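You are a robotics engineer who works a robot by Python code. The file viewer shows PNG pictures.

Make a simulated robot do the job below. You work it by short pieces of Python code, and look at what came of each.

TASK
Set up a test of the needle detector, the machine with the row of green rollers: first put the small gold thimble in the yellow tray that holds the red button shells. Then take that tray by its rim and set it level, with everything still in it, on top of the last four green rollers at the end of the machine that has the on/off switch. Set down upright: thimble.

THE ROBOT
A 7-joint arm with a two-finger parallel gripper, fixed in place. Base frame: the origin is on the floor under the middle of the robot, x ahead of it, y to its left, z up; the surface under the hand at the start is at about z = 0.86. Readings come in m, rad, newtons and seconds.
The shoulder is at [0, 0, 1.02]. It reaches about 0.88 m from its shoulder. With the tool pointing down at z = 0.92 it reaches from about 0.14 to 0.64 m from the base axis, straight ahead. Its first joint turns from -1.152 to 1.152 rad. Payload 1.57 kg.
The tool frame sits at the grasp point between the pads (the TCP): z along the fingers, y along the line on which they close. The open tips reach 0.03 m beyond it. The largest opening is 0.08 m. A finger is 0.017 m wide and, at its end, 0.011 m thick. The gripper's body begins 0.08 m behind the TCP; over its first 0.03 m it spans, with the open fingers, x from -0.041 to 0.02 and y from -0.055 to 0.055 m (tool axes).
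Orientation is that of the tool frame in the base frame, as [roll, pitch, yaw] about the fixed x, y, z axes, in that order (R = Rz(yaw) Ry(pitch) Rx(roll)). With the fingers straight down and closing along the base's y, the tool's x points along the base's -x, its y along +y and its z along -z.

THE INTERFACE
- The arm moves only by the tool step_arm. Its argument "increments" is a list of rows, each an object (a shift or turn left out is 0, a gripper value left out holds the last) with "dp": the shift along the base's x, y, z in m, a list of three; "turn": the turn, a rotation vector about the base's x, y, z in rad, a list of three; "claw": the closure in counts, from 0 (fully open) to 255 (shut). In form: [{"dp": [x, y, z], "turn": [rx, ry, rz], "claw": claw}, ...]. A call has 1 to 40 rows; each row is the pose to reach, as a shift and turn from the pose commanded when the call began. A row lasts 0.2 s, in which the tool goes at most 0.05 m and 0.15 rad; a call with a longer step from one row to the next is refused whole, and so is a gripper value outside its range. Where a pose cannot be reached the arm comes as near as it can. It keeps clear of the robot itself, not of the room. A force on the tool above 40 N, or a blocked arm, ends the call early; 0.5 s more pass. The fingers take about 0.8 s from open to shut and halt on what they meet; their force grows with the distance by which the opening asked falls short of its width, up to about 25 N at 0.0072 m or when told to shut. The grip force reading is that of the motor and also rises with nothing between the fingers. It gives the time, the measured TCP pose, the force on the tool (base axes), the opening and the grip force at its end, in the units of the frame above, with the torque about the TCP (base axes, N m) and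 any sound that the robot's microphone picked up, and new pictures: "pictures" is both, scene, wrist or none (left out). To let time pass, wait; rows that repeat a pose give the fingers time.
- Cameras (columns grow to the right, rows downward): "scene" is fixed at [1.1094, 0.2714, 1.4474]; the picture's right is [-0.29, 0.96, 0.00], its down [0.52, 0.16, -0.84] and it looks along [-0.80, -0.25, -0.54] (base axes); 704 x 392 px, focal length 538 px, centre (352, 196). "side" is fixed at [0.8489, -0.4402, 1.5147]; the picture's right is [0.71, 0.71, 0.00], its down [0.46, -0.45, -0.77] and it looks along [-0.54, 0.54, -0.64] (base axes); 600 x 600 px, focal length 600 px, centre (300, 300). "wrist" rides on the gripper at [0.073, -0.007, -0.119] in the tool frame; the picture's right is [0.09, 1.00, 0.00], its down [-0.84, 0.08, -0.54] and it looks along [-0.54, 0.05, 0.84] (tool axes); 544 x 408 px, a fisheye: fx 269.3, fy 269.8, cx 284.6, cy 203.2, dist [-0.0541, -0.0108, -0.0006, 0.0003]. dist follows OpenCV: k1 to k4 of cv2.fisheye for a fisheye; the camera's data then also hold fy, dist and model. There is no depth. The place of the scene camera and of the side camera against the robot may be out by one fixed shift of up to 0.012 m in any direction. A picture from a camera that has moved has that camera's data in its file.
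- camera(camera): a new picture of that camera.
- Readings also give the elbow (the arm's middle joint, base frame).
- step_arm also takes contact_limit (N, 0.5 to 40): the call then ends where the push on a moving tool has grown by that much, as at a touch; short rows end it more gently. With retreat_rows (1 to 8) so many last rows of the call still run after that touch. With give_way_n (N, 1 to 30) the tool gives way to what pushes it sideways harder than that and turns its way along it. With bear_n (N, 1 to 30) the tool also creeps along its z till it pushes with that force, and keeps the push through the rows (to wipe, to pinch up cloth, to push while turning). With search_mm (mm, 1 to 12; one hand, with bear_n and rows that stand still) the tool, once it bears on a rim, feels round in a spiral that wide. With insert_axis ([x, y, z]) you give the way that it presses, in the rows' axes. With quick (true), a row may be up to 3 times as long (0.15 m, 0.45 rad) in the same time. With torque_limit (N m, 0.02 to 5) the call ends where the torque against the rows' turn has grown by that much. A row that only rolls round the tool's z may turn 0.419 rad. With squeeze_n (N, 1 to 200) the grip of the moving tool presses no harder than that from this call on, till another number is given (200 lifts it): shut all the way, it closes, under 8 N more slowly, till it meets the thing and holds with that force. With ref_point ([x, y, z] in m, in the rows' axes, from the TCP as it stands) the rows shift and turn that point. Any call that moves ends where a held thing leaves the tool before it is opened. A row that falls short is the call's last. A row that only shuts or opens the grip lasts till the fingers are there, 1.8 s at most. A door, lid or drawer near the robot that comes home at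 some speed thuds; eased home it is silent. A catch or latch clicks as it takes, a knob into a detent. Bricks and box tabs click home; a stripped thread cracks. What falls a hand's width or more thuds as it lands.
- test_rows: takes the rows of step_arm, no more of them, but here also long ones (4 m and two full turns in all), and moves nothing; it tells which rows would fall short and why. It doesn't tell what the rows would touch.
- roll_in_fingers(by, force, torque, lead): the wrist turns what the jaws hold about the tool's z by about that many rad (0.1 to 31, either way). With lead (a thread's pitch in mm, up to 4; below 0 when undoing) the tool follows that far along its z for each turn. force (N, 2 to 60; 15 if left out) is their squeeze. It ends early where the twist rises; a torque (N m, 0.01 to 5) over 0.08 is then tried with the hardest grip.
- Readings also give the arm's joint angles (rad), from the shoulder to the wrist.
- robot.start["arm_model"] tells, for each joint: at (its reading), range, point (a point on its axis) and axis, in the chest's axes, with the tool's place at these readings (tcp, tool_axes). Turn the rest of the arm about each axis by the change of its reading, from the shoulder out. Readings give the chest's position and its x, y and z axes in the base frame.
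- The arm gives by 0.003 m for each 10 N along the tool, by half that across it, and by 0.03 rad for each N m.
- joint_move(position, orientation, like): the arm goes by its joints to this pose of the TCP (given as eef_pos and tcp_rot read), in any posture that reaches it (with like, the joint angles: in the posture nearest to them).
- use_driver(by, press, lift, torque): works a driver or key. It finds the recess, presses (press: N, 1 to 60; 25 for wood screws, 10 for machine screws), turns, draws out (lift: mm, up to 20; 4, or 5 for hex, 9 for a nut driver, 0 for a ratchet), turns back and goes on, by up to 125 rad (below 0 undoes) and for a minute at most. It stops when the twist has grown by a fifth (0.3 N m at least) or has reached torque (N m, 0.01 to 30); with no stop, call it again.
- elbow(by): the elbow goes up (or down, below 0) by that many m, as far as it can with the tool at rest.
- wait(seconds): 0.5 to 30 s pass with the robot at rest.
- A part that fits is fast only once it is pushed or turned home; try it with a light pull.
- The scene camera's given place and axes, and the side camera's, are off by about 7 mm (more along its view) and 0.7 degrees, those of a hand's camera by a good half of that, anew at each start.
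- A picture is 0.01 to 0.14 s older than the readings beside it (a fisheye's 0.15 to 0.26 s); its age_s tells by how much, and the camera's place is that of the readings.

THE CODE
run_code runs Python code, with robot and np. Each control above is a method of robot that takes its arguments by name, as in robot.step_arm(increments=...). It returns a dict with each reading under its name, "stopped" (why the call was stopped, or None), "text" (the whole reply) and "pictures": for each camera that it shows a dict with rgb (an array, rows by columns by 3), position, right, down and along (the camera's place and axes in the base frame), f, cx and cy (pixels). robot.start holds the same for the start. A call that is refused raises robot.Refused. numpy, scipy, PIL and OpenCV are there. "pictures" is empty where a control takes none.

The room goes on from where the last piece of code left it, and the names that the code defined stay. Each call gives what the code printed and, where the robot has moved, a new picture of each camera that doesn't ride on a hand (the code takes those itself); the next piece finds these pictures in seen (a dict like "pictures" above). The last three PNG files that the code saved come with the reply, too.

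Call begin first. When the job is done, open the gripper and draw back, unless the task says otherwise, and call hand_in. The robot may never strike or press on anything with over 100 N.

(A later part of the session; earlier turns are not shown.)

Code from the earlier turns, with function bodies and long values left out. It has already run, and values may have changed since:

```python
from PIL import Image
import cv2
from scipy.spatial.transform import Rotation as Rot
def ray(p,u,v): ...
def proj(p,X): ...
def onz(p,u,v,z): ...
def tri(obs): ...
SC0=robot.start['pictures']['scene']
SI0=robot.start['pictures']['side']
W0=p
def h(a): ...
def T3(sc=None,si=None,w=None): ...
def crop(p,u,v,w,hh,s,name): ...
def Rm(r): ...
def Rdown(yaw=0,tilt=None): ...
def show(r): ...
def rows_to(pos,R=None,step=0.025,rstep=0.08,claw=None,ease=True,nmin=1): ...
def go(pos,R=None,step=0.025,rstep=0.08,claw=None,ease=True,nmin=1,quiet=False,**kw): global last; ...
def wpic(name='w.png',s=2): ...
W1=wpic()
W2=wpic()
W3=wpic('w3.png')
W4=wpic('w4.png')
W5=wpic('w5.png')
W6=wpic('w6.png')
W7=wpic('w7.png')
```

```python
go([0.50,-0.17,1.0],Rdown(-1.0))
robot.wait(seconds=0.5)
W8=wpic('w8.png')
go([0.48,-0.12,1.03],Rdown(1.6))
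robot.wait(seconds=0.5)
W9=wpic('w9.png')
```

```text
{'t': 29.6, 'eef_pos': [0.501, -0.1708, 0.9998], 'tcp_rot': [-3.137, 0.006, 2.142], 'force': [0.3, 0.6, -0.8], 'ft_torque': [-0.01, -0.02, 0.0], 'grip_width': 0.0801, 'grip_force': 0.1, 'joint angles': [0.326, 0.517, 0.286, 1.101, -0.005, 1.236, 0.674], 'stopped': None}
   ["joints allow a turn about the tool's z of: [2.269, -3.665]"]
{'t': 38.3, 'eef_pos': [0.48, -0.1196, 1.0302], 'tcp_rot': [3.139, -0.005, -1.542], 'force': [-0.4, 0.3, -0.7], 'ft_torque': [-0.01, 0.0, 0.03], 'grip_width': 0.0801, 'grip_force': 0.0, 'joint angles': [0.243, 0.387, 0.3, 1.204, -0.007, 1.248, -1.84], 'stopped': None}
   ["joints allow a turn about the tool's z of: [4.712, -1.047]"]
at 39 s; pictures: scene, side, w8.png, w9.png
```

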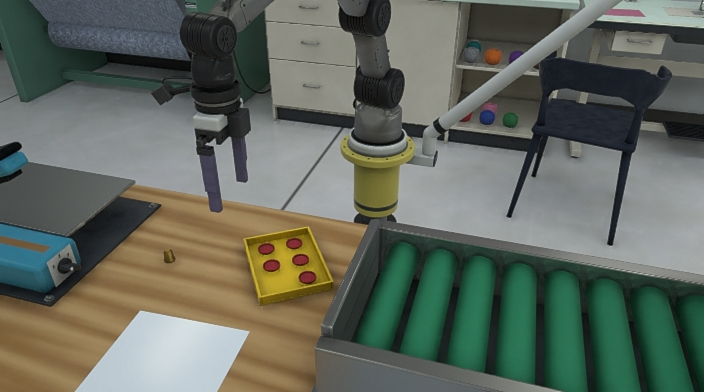

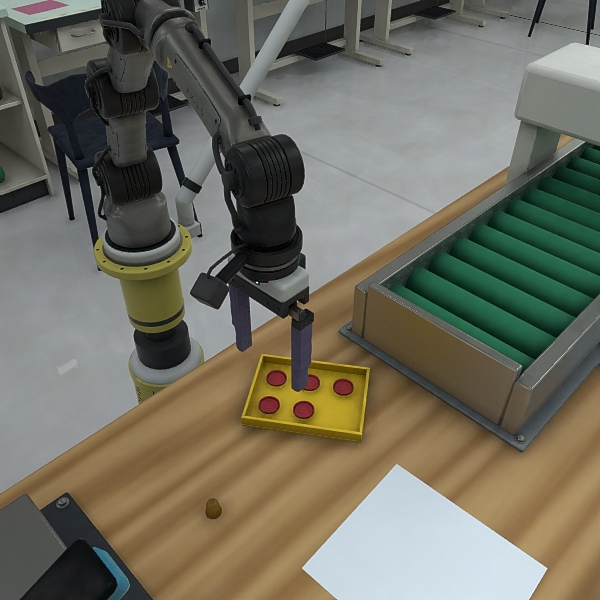

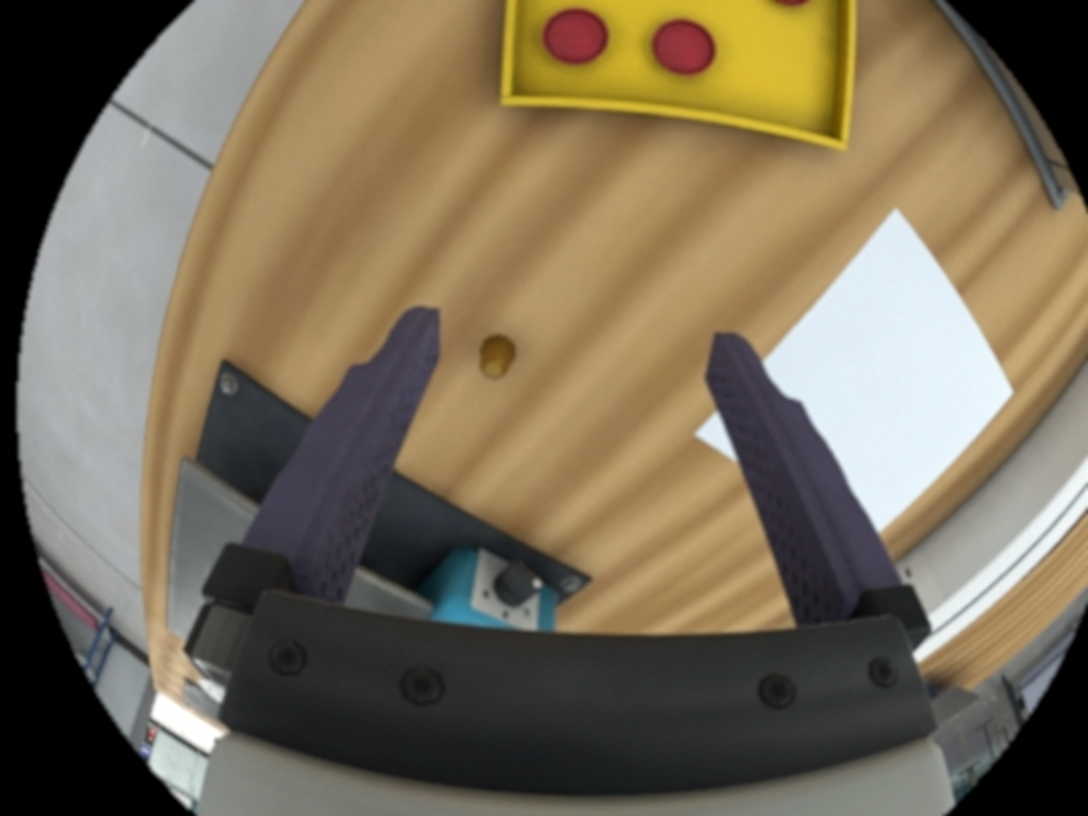

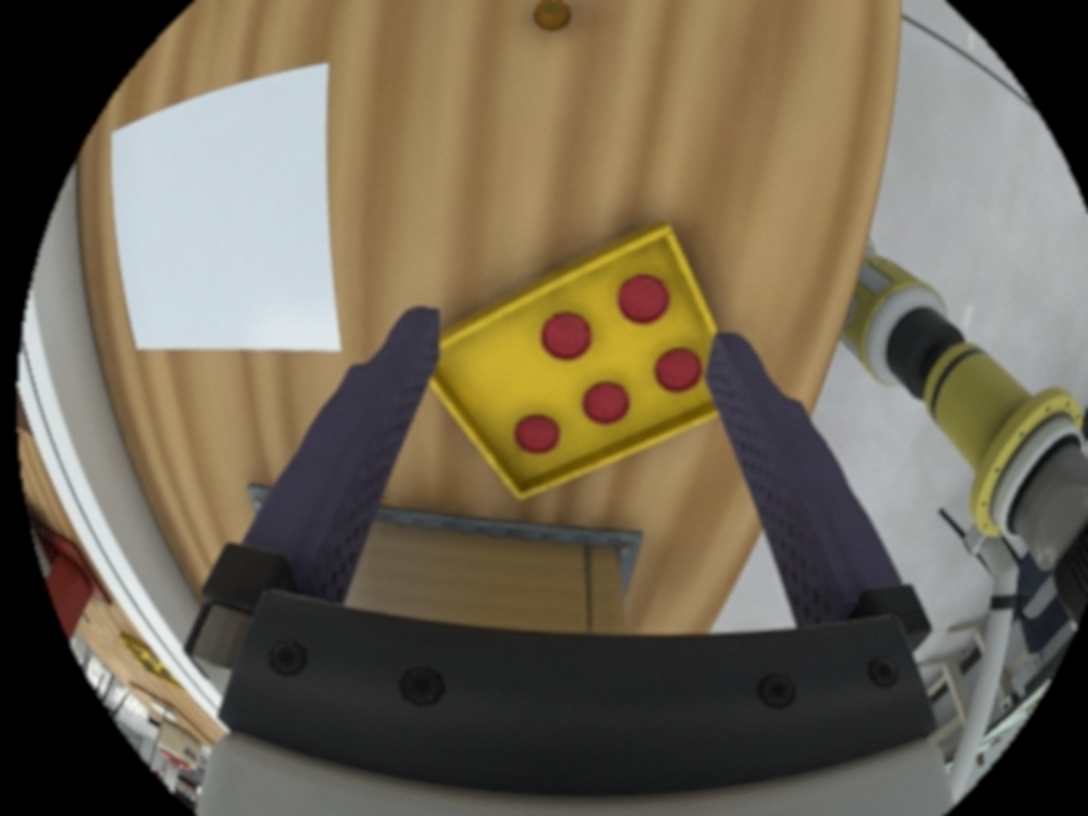

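```python
from scipy.optimize import least_squares
from scipy import ndimage as ndi
cams=dict(W0=W0,W1=W1,W2=W2,W3=W3,W4=W4,W5=W5,W6=W6,W7=W7,W8=W8,W9=W9,SC=SC0,SI=SI0)
# 2x pixel coords
O={
'A':dict(W0=(458,130),W1=(208,315),W2=(99,392),W3=(180,99),W4=(208,27),W5=(366,195),W6=(687,213),W7=(858,155),W8=(502,105),W9=(670,225),SC=(487,478),SI=(484,836)),
'B':dict(W0=(614,43),W1=(284,237),W2=(146,314),W5=(605,49),W6=(906,261),W7=(1019,101),SC=(618,454),SI=(524,709)),
'C':dict(W0=(720,239),W3=(372,136),W4=(452,64),W7=(1056,357),W9=(521,499),SC=(667,565),SI=(742,734)),
'D':dict(W0=(577,312),W2=(202,520),W3=(261,231),W4=(303,177),W5=(553,451),W6=(641,498),W7=(926,437),W8=(847,150),SC=(519,597),SI=(725,870)),
'P1':dict(W1=(203,457),W2=(128,524),W3=(150,299),W4=(157,266),W7=(604,495),W8=(695,435),W9=(328,63),SC=(281,622),SI=(605,1136)),
'P2':dict(W0=(579,367),W3=(284,286),W4=(325,245),W5=(557,505),W6=(589,534),W7=(887,493),W8=(897,208),W9=(341,351),SC=(498,663),SI=(794,928)),
'P3':dict(W0=(570,541),W8=(1013,393),W9=(136,348),SI=(1094,1137)),
'P4':dict(W0=(397,530),W3=(197,461),W4=(209,457),W9=(112,132)),
'bolt1':dict(W0=(206,89),W1=(82,266),W8=(229,383),SC=(307,411),SI=(125,1003)),
'bolt2':dict(W0=(231,378),W6=(149,296),W8=(570,583),SC=(98,597)),
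'bolt3':dict(W0=(798,146),W1=(439,293),W5=(872,209),W6=(937,449),SI=(697,657)),
'plate':dict(W0=(782,127),W1=(428,276),W2=(290,363),W5=(851,182),W6=(937,423),W9=(641,533),SI=(677,661)),
'b1':dict(W0=(524,135),W1=(246,313),W2=(131,394),W3=(223,90),W5=(468,200),W6=(745,280),W7=(926,191),W8=(576,36),W9=(644,298),SC=(533,497),SI=(538,809)),
'b2':dict(W0=(589,100),W1=(279,283),W2=(152,364),W3=(264,48),W5=(566,142),W6=(832,294),W7=(988,164),W9=(678,370),SC=(588,486),SI=(553,756)),
'b3':dict(W0=(560,191),W1=(276,352),W2=(163,436),W3=(246,129),W4=(289,59),W5=(524,284),W7=(946,280),W8=(684,46),W9=(566,335),SC=(543,531),SI=(607,819)),
'b4':dict(W0=(623,158),W1=(309,325),W2=(186,410),W3=(289,88),W5=(620,233),W6=(810,376),W7=(1005,248),W9=(606,402),SC=(601,519),SI=(619,765)),
'b5':dict(W0=(656,216),W2=(223,456),W3=(318,131),W4=(381,59),W5=(666,318),W7=(1013,322),W9=(537,434),SC=(615,554),SI=(686,774)),
}
def redblobs(p):
    a=p['rgb'].astype(float)
    m=(a[...,0]>1.8*a[...,1])&(a[...,0]>60)&(a[...,2]>0.6*a[...,1])
    m=ndi.binary_fill_holes(m)
    l,n=ndi.label(m)
    return [(np.array(ndi.center_of_mass(l==i))[::-1],(l==i).sum()) for i in range(1,n+1) if (l==i).sum()>15]
obs=[]
for k,d in O.items():
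    for c,(u,v) in d.items():
        uv=np.array([h(u),h(v)])
        if k[0]=='b' and len(k)==2:
            bl=redblobs(cams[c]); b=min(bl,key=lambda b:np.linalg.norm(b[0]-uv))
            if np.linalg.norm(b[0]-uv)<2: uv=b[0]
        obs.append((k,c,uv))
names=list(O)
X0=np.array([tri([(cams[c],*uv) for kk,c,uv in obs if kk==k])[0] for k in names])
def corr(p,d):
    M=np.array([p['right'],p['down'],p['along']]).T
    M2=M@Rot.from_rotvec(d[3:6]).as_matrix()
    q=dict(p);q['position']=p['position']+M@d[:3];q['right'],q['down'],q['along']=M2.T
    return q
def unpack(x):
    return {c:corr(p,x[0:6] if c[0]=='W' else x[6:12] if c=='SC' else x[12:18]) for c,p in cams.items()},dict(zip(names,x[18:].reshape(-1,3)))
def res(x):
    C,P=unpack(x)
    r=[(proj(C[c],P[k])-uv)/0.6 for k,c,uv in obs]
    pr=np.r_[x[0:3]/0.003,x[3:6]/0.006,x[6:9]/0.009,x[9:12]/0.01,x[12:15]/0.009,x[15:18]/0.01]
    return np.r_[np.concatenate(r),pr]
s=least_squares(res,np.r_[np.zeros(18),X0.ravel()],loss='soft_l1')
CAL=s.x[:18].copy();C,P=unpack(s.x)
print(CAL.reshape(3,6).round(4)); 
rr=res(s.x)[:2*len(obs)].reshape(-1,2)*0.6
print('rms',np.sqrt((rr**2).mean()))
for (k,c,uv),e in zip(obs,rr):
    if np.abs(e).max()>1.3: print(k,c,e.round(1))
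for k in names: print(k,P[k].round(4))
for a,b in ['AB','BC','CD','DA']: 
    d=P[b]-P[a];print(a,b,np.linalg.norm(d).round(4),np.degrees(np.arctan2(d[1],d[0])).round(1))
def cw(p): return corr(p,CAL[:6])
def csc(p): return corr(p,CAL[6:12])
def csi(p): return corr(p,CAL[12:18])
def T(**kw): return tri([(C[c],h(u),h(v)) for c,(u,v) in kw.items()])
print('thimble top',T(W7=(579,287),W8=(495,367),W6=(395,199),SI=(424,1003),SC=(335,501)))
print('thimble base',T(W7=(579,271),W8=(498,353),W6=(406,189),SI=(427.5,1022),SC=(339,518)))
ims=[]
for c in ['W5','W6','W7','W8','SI','SC']:
    u,v=proj(C[c],[0.504,-0.243,0.865]).astype(int)
    ims.append(np.array(Image.fromarray(cams[c]['rgb']).crop((u-20,v-20,u+20,v+20)).resize((400,400),Image.BICUBIC)));print(c,u-20,v-20)
Image.fromarray(np.vstack([np.hstack(ims[:3]),np.hstack(ims[3:])])).save('c.png')
```

```text
[[-0.0011  0.0037  0.0044  0.0075 -0.0024  0.0024]
 [ 0.0011 -0.0084 -0.0051  0.0037  0.004  -0.0003]
 [-0.0057  0.0009  0.007  -0.0002  0.0078 -0.0034]]
rms 0.4567852778248764
A W4 [0.1 1.4]
A W6 [0.7 1.4]
B W2 [-1.3  1.1]
C W0 [2.  0.2]
C W7 [-0.7 -1.3]
A [ 0.4322 -0.1335  0.8799]
B [ 0.3634 -0.0346  0.8796]
C [0.4936 0.0571 0.881 ]
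D [ 0.5622 -0.041   0.8803]
P1 [ 0.6247 -0.2138  0.8631]
P2 [ 0.6154 -0.0343  0.8641]
P3 [ 0.8145 -0.0246  0.8645]
P4 [ 0.8219 -0.2042  0.8655]
bolt1 [ 0.3718 -0.36    0.8698]
bolt2 [ 0.6475 -0.3619  0.8685]
bolt3 [0.4121 0.1026 0.8758]
plate [0.4015 0.0919 0.8681]
b1 [ 0.4362 -0.0884  0.8722]
b2 [ 0.4075 -0.0474  0.8722]
b3 [ 0.4755 -0.0609  0.8719]
b4 [ 0.4469 -0.0197  0.872 ]
b5 [0.4861 0.0081 0.8718]
A B 0.1206 124.8
B C 0.1593 35.1
C D 0.1198 -55.1
D A 0.1595 -144.6
thimble top (array([ 0.5038, -0.2392,  0.8839]), [[0.5, -0.2], [-0.3, 0.9], [-0.2, -0.6], [0.6, 0.2], [0.4, 0.0]])
thimble base (array([ 0.5038, -0.2398,  0.865 ]), [[-0.5, 0.2], [0.0, -0.3], [-0.1, 0.3], [-0.2, -0.2], [0.1, 0.0]])
W5 88 140
W6 179 73
W7 264 115
W8 227 158
SI 191 492
SC 147 238
at 39 s; pictures: c.png
```

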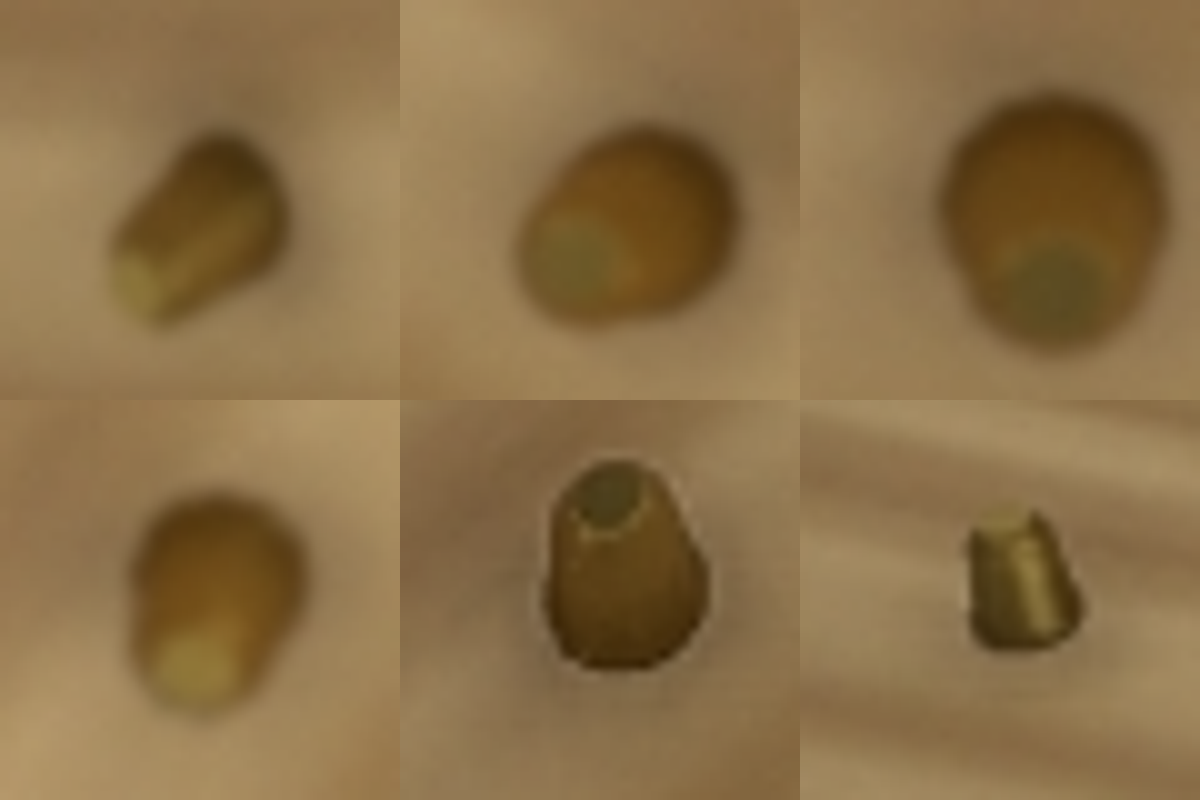

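```python
YAW=np.radians(35.2)
def cl(w): return int(round(255*(1-w/0.08)))
TH=np.array([0.5038,-0.2396])
go([*TH,0.99],Rdown(YAW),claw=cl(0.04),rstep=0.12)
go([*TH,0.925],Rdown(YAW),step=0.015)
last=robot.wait(seconds=0.5);show(last)
Wa=wpic('w.png')
def tool(r,v): return np.array(r['eef_pos'])+Rm(r).apply(v)
def overlay(p,pts,box,s,name=None,col=(255,0,0)):
    u0,v0,w,hh=box
    im=np.array(Image.fromarray(p['rgb']).crop((u0,v0,u0+w,v0+hh)).resize((w*s,hh*s),Image.BICUBIC))
    for X in pts:
        u,v=proj(p,X); cv2.circle(im,(int(round((u-u0+0.5)*s-0.5)),int(round((v-v0+0.5)*s-0.5))),2,col,-1)
    if name: Image.fromarray(im).save(name)
    return im
def tips(r):
    g=r['grip_width']/2
    return [tool(r,[sx*0.0085,sy*(g+t),0.03]) for sx in(-1,1) for sy in(-1,1) for t in (0,0.011)]
def around(p,X,w,hh):
    u,v=proj(p,X).astype(int); return (u-w//2,v-hh//2,w,hh)
def three(pts,X,w=100,s=6,name='c.png',wp=None):
    si=csi(robot.camera(camera='side')['pictures']['side']);sc=csc(robot.camera(camera='scene')['pictures']['scene'])
    ww=cw(wp or wpic(None))
    a=overlay(si,pts,around(si,X,w,w),s);b=overlay(sc,pts,around(sc,X,w,w),s)
    c=overlay(ww,pts,around(ww,X,2*w,w),s)
    Image.fromarray(np.vstack([np.hstack([a,b]),c])).save(name)
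    return si,sc,ww
_=three(tips(last)+[[*TH,0.884]],[*TH,0.89],wp=Wa)
```

```text
{'t': 41.8, 'eef_pos': [0.5027, -0.2405, 0.9904], 'tcp_rot': [3.14, 0.002, -2.527], 'force': [-0.4, -0.5, -0.6], 'ft_torque': [0.02, 0.0, -0.02], 'grip_width': 0.0401, 'grip_force': 0.0, 'joint angles': [0.447, 0.637, 0.241, 0.976, 0.003, 1.288, -1.063], 'stopped': None}
   ["joints allow a turn about the tool's z of: [4.014, -1.92]"]
{'t': 43.6, 'eef_pos': [0.5027, -0.2385, 0.9245], 'tcp_rot': [3.14, 0.002, -2.526], 'force': [-0.1, -0.4, -0.2], 'ft_torque': [0.04, 0.02, 0.01], 'grip_width': 0.0401, 'grip_force': 0.1, 'joint angles': [0.443, 0.663, 0.321, 1.031, 0.003, 1.127, -1.061], 'stopped': None}
   ["joints allow a turn about the tool's z of: [4.014, -1.92]"]
{'t': 44.1, 'eef_pos': [0.5026, -0.2386, 0.9242], 'tcp_rot': [3.14, 0.002, -2.526], 'force': [-0.2, 0.6, -0.3], 'ft_torque': [0.02, -0.02, 0.02], 'grip_width': 0.0401, 'grip_force': 0.0, 'joint angles': [0.443, 0.663, 0.321, 1.031, 0.003, 1.127, -1.061], 'stopped': None}
   ['mean force: [0.17, 0.16, 0.26]']
at 44 s; pictures: scene, side, w.png, c.png
```

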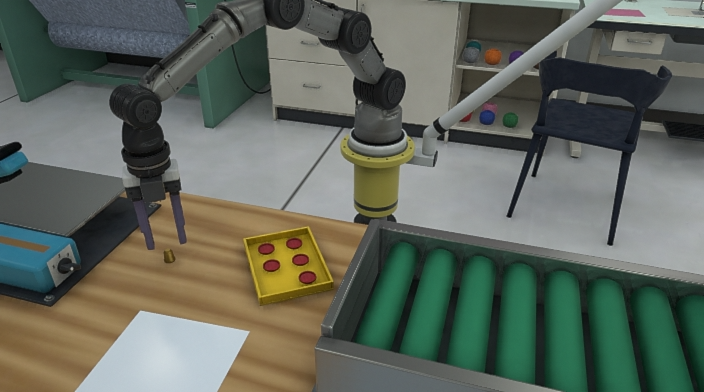

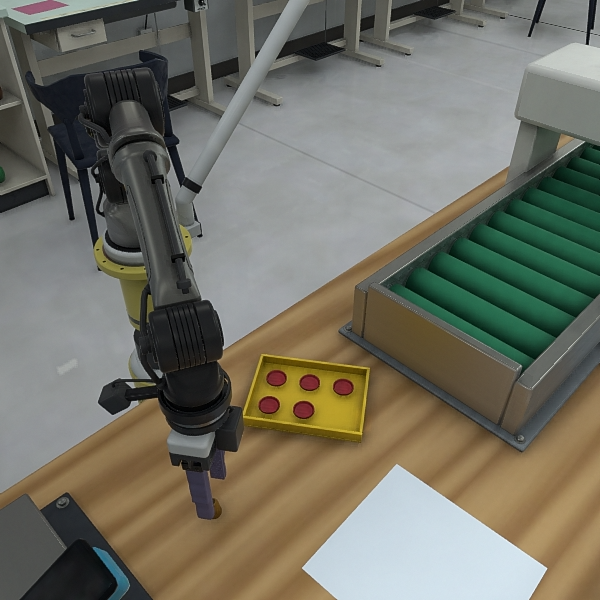

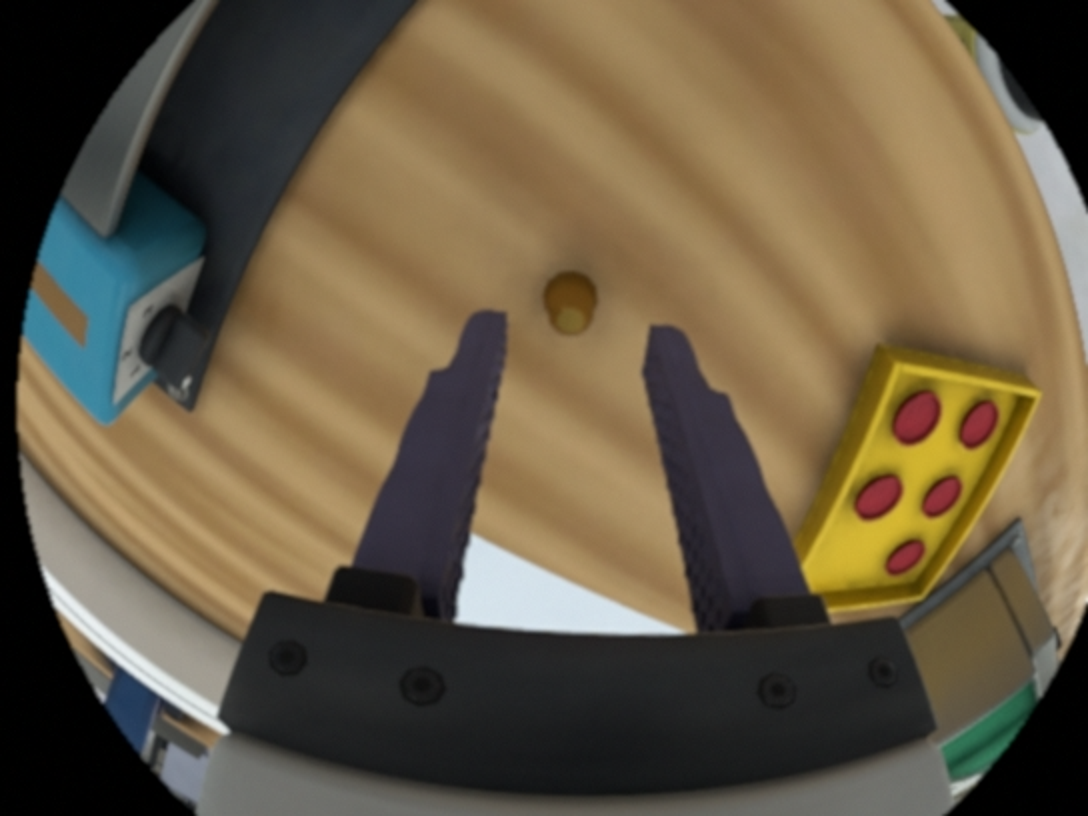

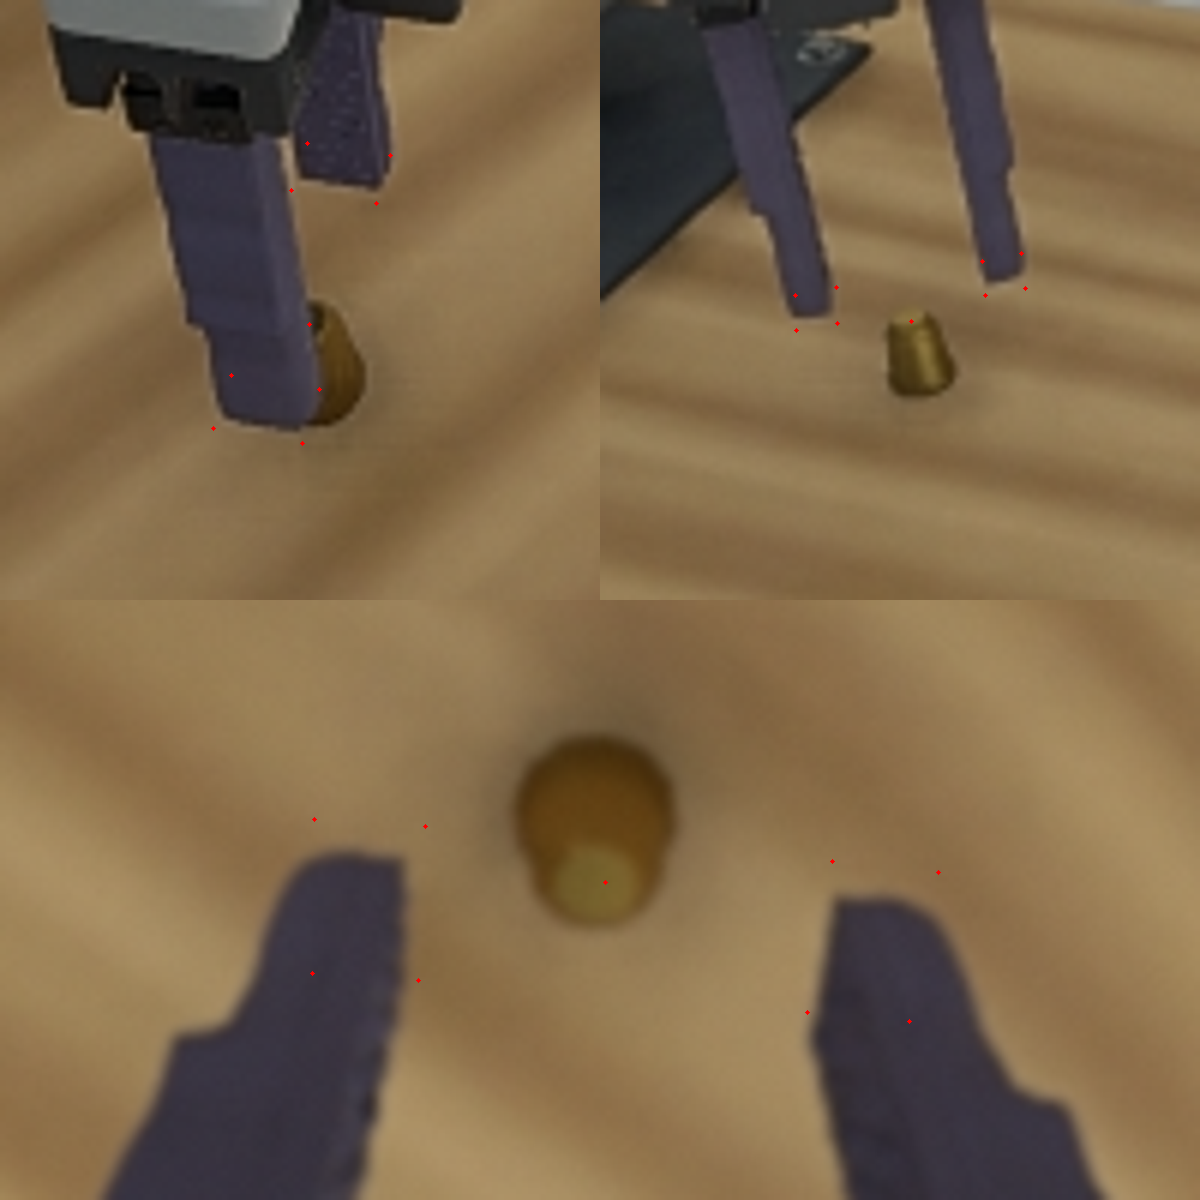

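```python
TH=np.array([0.5040,-0.2400])
go([*TH,0.902],Rdown(YAW),step=0.008)
go([*TH,0.884],None,step=0.001,ease=False,contact_limit=2.5)
Wb=wpic('w.png')
_=three(tips(last)+[[*TH,0.884]],[*TH,0.875],wp=Wb)
```

```text
{'t': 45.4, 'eef_pos': [0.5058, -0.2406, 0.9013], 'tcp_rot': [-3.135, -0.002, -2.524], 'force': [-0.3, -0.6, -0.1], 'ft_torque': [0.0, 0.0, 0.03], 'grip_width': 0.0401, 'grip_force': 0.0, 'joint angles': [0.443, 0.681, 0.344, 1.04, -0.003, 1.073, -1.058], 'stopped': None}
   ["joints allow a turn about the tool's z of: [4.014, -1.92]"]
{'t': 49.0, 'eef_pos': [0.505, -0.2395, 0.8898], 'tcp_rot': [-3.137, -0.002, -2.524], 'force': [-0.3, -1.2, 0.2], 'ft_torque': [0.01, -0.03, -0.01], 'grip_width': 0.0401, 'grip_force': 0.6, 'joint angles': [0.443, 0.688, 0.358, 1.047, -0.003, 1.047, -1.058], 'stopped': "stopped in row 16: the force on the tool changed by as much as was asked; the commanded pose now lies on the row's line, as far along as the tool got"}
   ["joints allow a turn about the tool's z of: [4.014, -1.92]", "stopped in row 16: the force on the tool changed by as much as was asked; the commanded pose now lies on the row's line, as far along as the tool got"]
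at 49 s; pictures: scene, side, w.png, c.png
```

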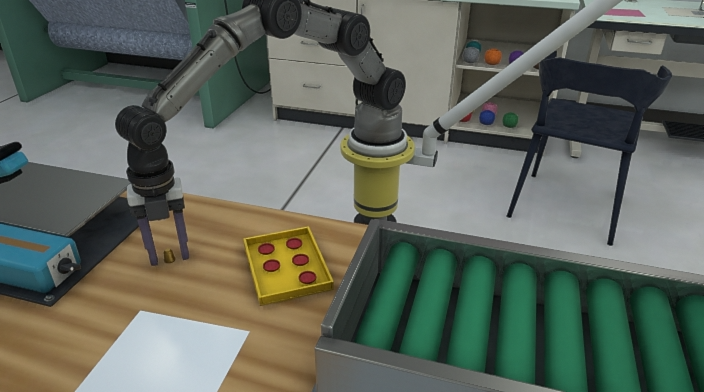

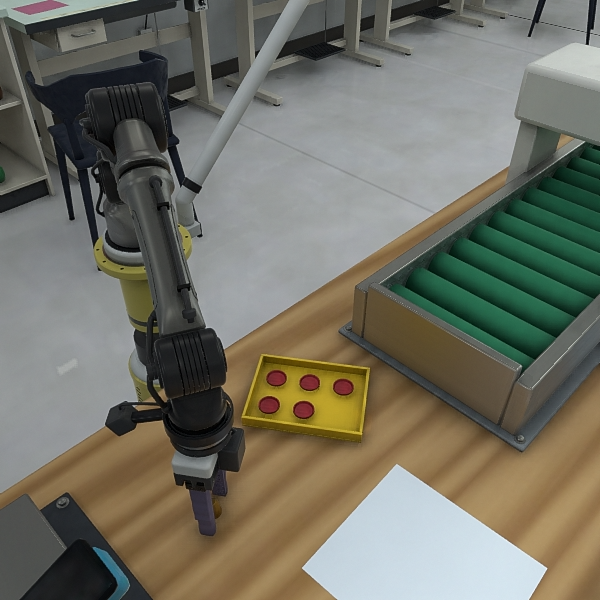

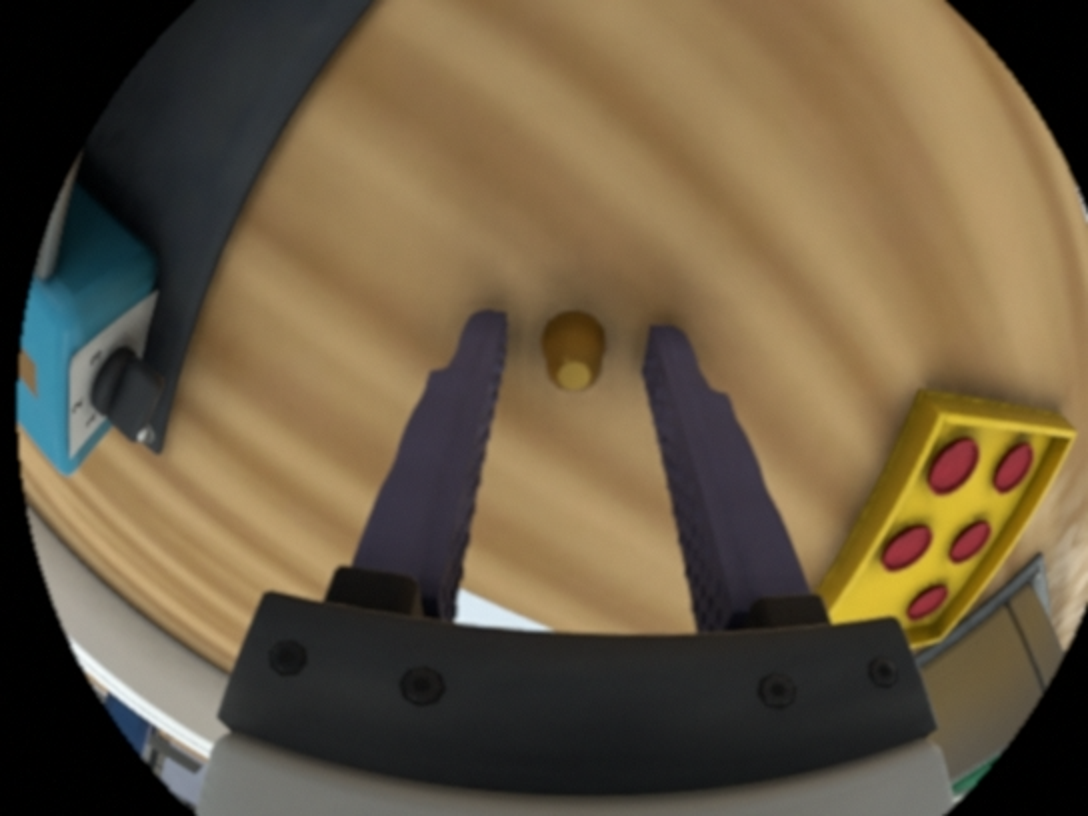

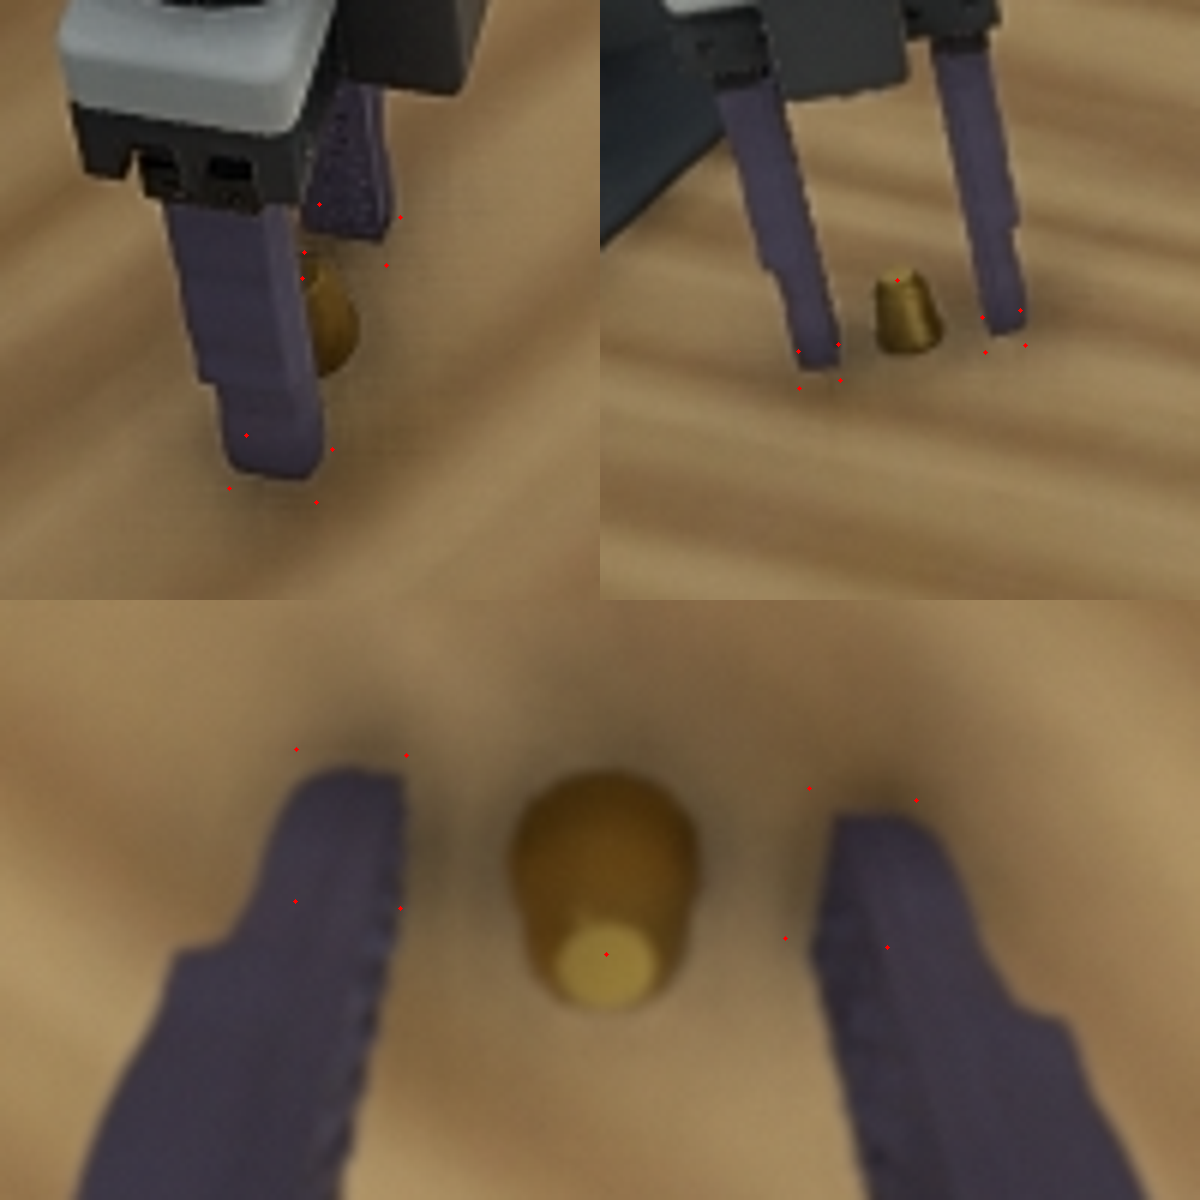

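```python
def rel(dp=(0,0,0),turn=(0,0,0),n=1,claw=None,hold=0,ease=False,quiet=False,**kw):
    global last
    rows=[]
    for i in range(1,n+1):
        s=i/n
        if ease: s=3*s*s-2*s**3
        row={'dp':(np.array(dp,float)*s).tolist(),'turn':(np.array(turn,float)*s).tolist()}
        if claw is not None: row['claw']=claw
        rows.append(row)
    rows+= [dict(rows[-1]) for _ in range(hold)]
    last=robot.step_arm(increments=rows,**kw)
    if not quiet: show(last)
    return last
rel([0,0,0.0008],n=1,hold=1)
rel(claw=cl(0.026),hold=2)
rel(claw=255,hold=6,squeeze_n=7)
Wc=wpic('w.png')
_=three([],[*TH,0.875],wp=Wc)
```

```text
{'t': 49.5, 'eef_pos': [0.504, -0.2395, 0.8909], 'tcp_rot': [-3.135, -0.002, -2.524], 'force': [0.9, -0.3, -0.2], 'ft_torque': [-0.03, -0.03, -0.02], 'grip_width': 0.0401, 'grip_force': 0.0, 'joint angles': [0.443, 0.686, 0.358, 1.049, -0.003, 1.047, -1.058], 'stopped': None}
   ["joints allow a turn about the tool's z of: [4.014, -1.92]"]
{'t': 50.5, 'eef_pos': [0.504, -0.2395, 0.8909], 'tcp_rot': [-3.135, -0.002, -2.524], 'force': [0.5, 0.4, 0.6], 'ft_torque': [0.04, -0.02, 0.01], 'grip_width': 0.0259, 'grip_force': 0.1, 'joint angles': [0.443, 0.686, 0.358, 1.049, -0.003, 1.047, -1.058], 'stopped': None}
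   ['mean force: [0.03, 0.06, -0.11]', "joints allow a turn about the tool's z of: [4.014, -1.92]"]
{'t': 52.7, 'eef_pos': [0.504, -0.2395, 0.8909], 'tcp_rot': [-3.135, -0.002, -2.524], 'force': [0.5, 0.0, 0.5], 'ft_torque': [0.01, -0.02, -0.01], 'grip_width': 0.018, 'grip_force': 7.2, 'joint angles': [0.443, 0.686, 0.358, 1.049, -0.003, 1.047, -1.058], 'stopped': None}
   ['mean force: [0.1, -0.25, -0.14]', "joints allow a turn about the tool's z of: [4.014, -1.92]"]
at 53 s; pictures: scene, side, w.png, c.png
```

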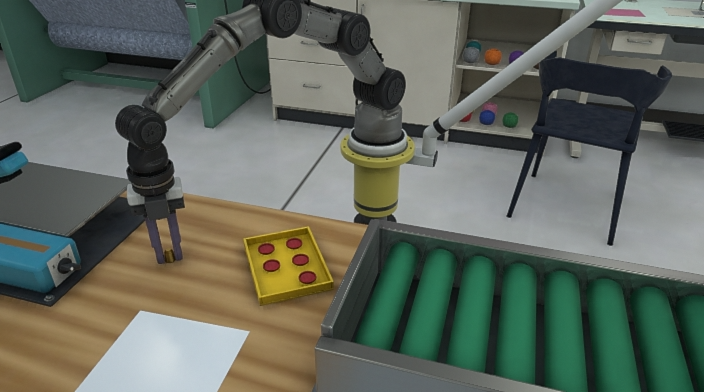

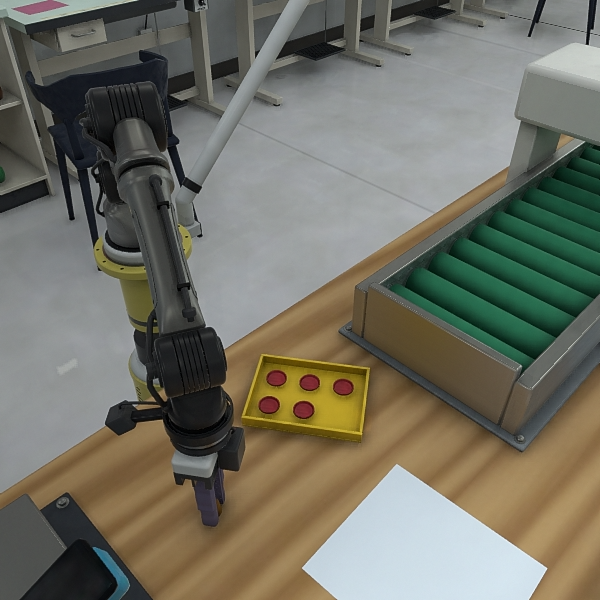

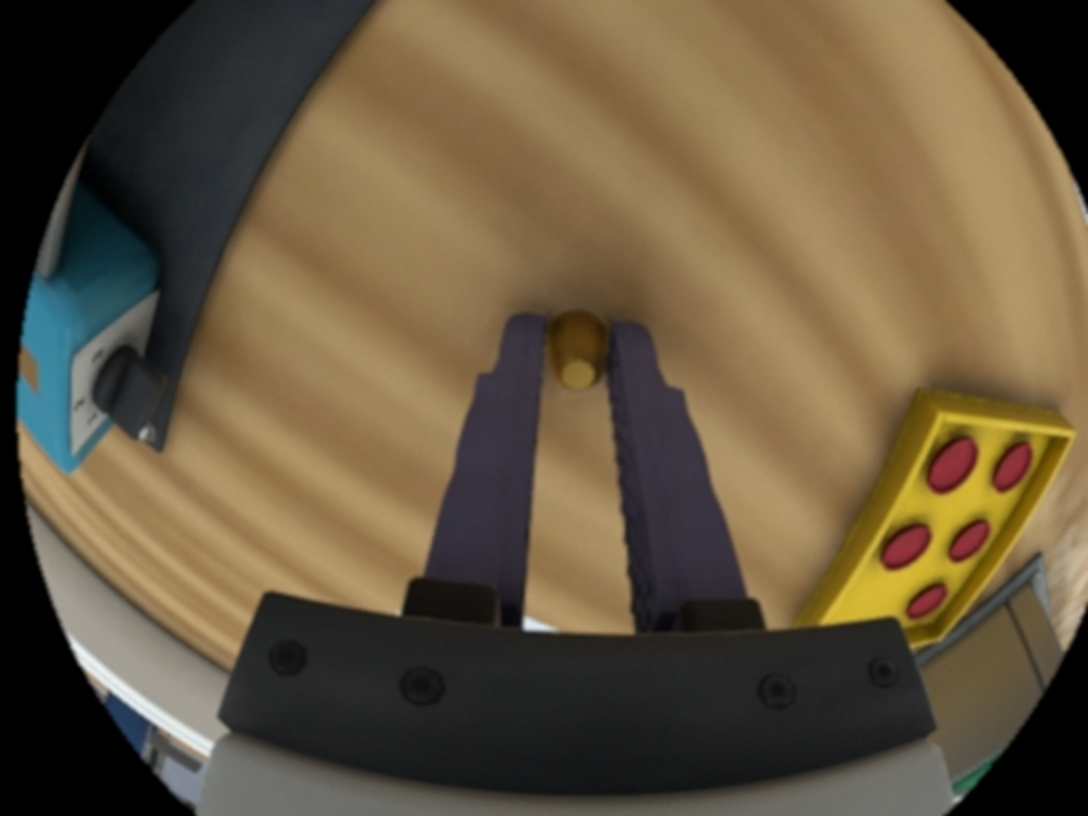

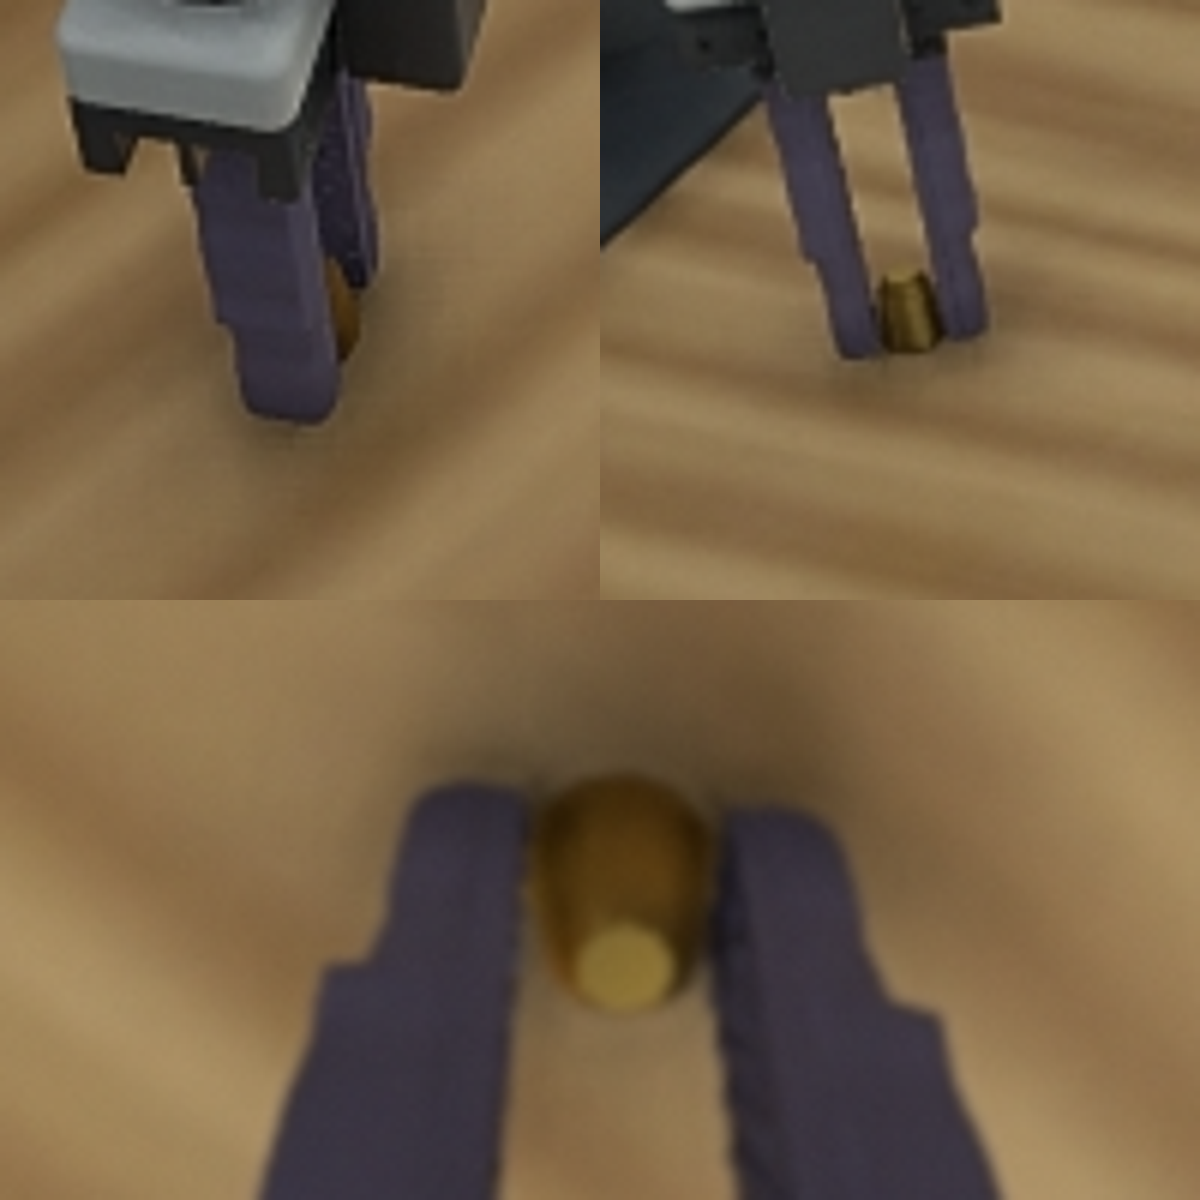

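```python
rel([0,0,0.045],n=8,ease=True,hold=1)
Wd=wpic('w.png')
_=three([],tool(last,[0,0,0.02]),wp=Wd)
```

```text
{'t': 54.6, 'eef_pos': [0.5044, -0.2403, 0.9358], 'tcp_rot': [-3.135, -0.002, -2.524], 'force': [0.7, 0.0, 1.4], 'ft_torque': [0.0, 0.0, 0.04], 'grip_width': 0.018, 'grip_force': 7.1, 'joint angles': [0.443, 0.653, 0.309, 1.028, -0.003, 1.148, -1.058], 'stopped': None}
   ["joints allow a turn about the tool's z of: [4.014, -1.92]"]
at 55 s; pictures: scene, side, w.png, c.png
```

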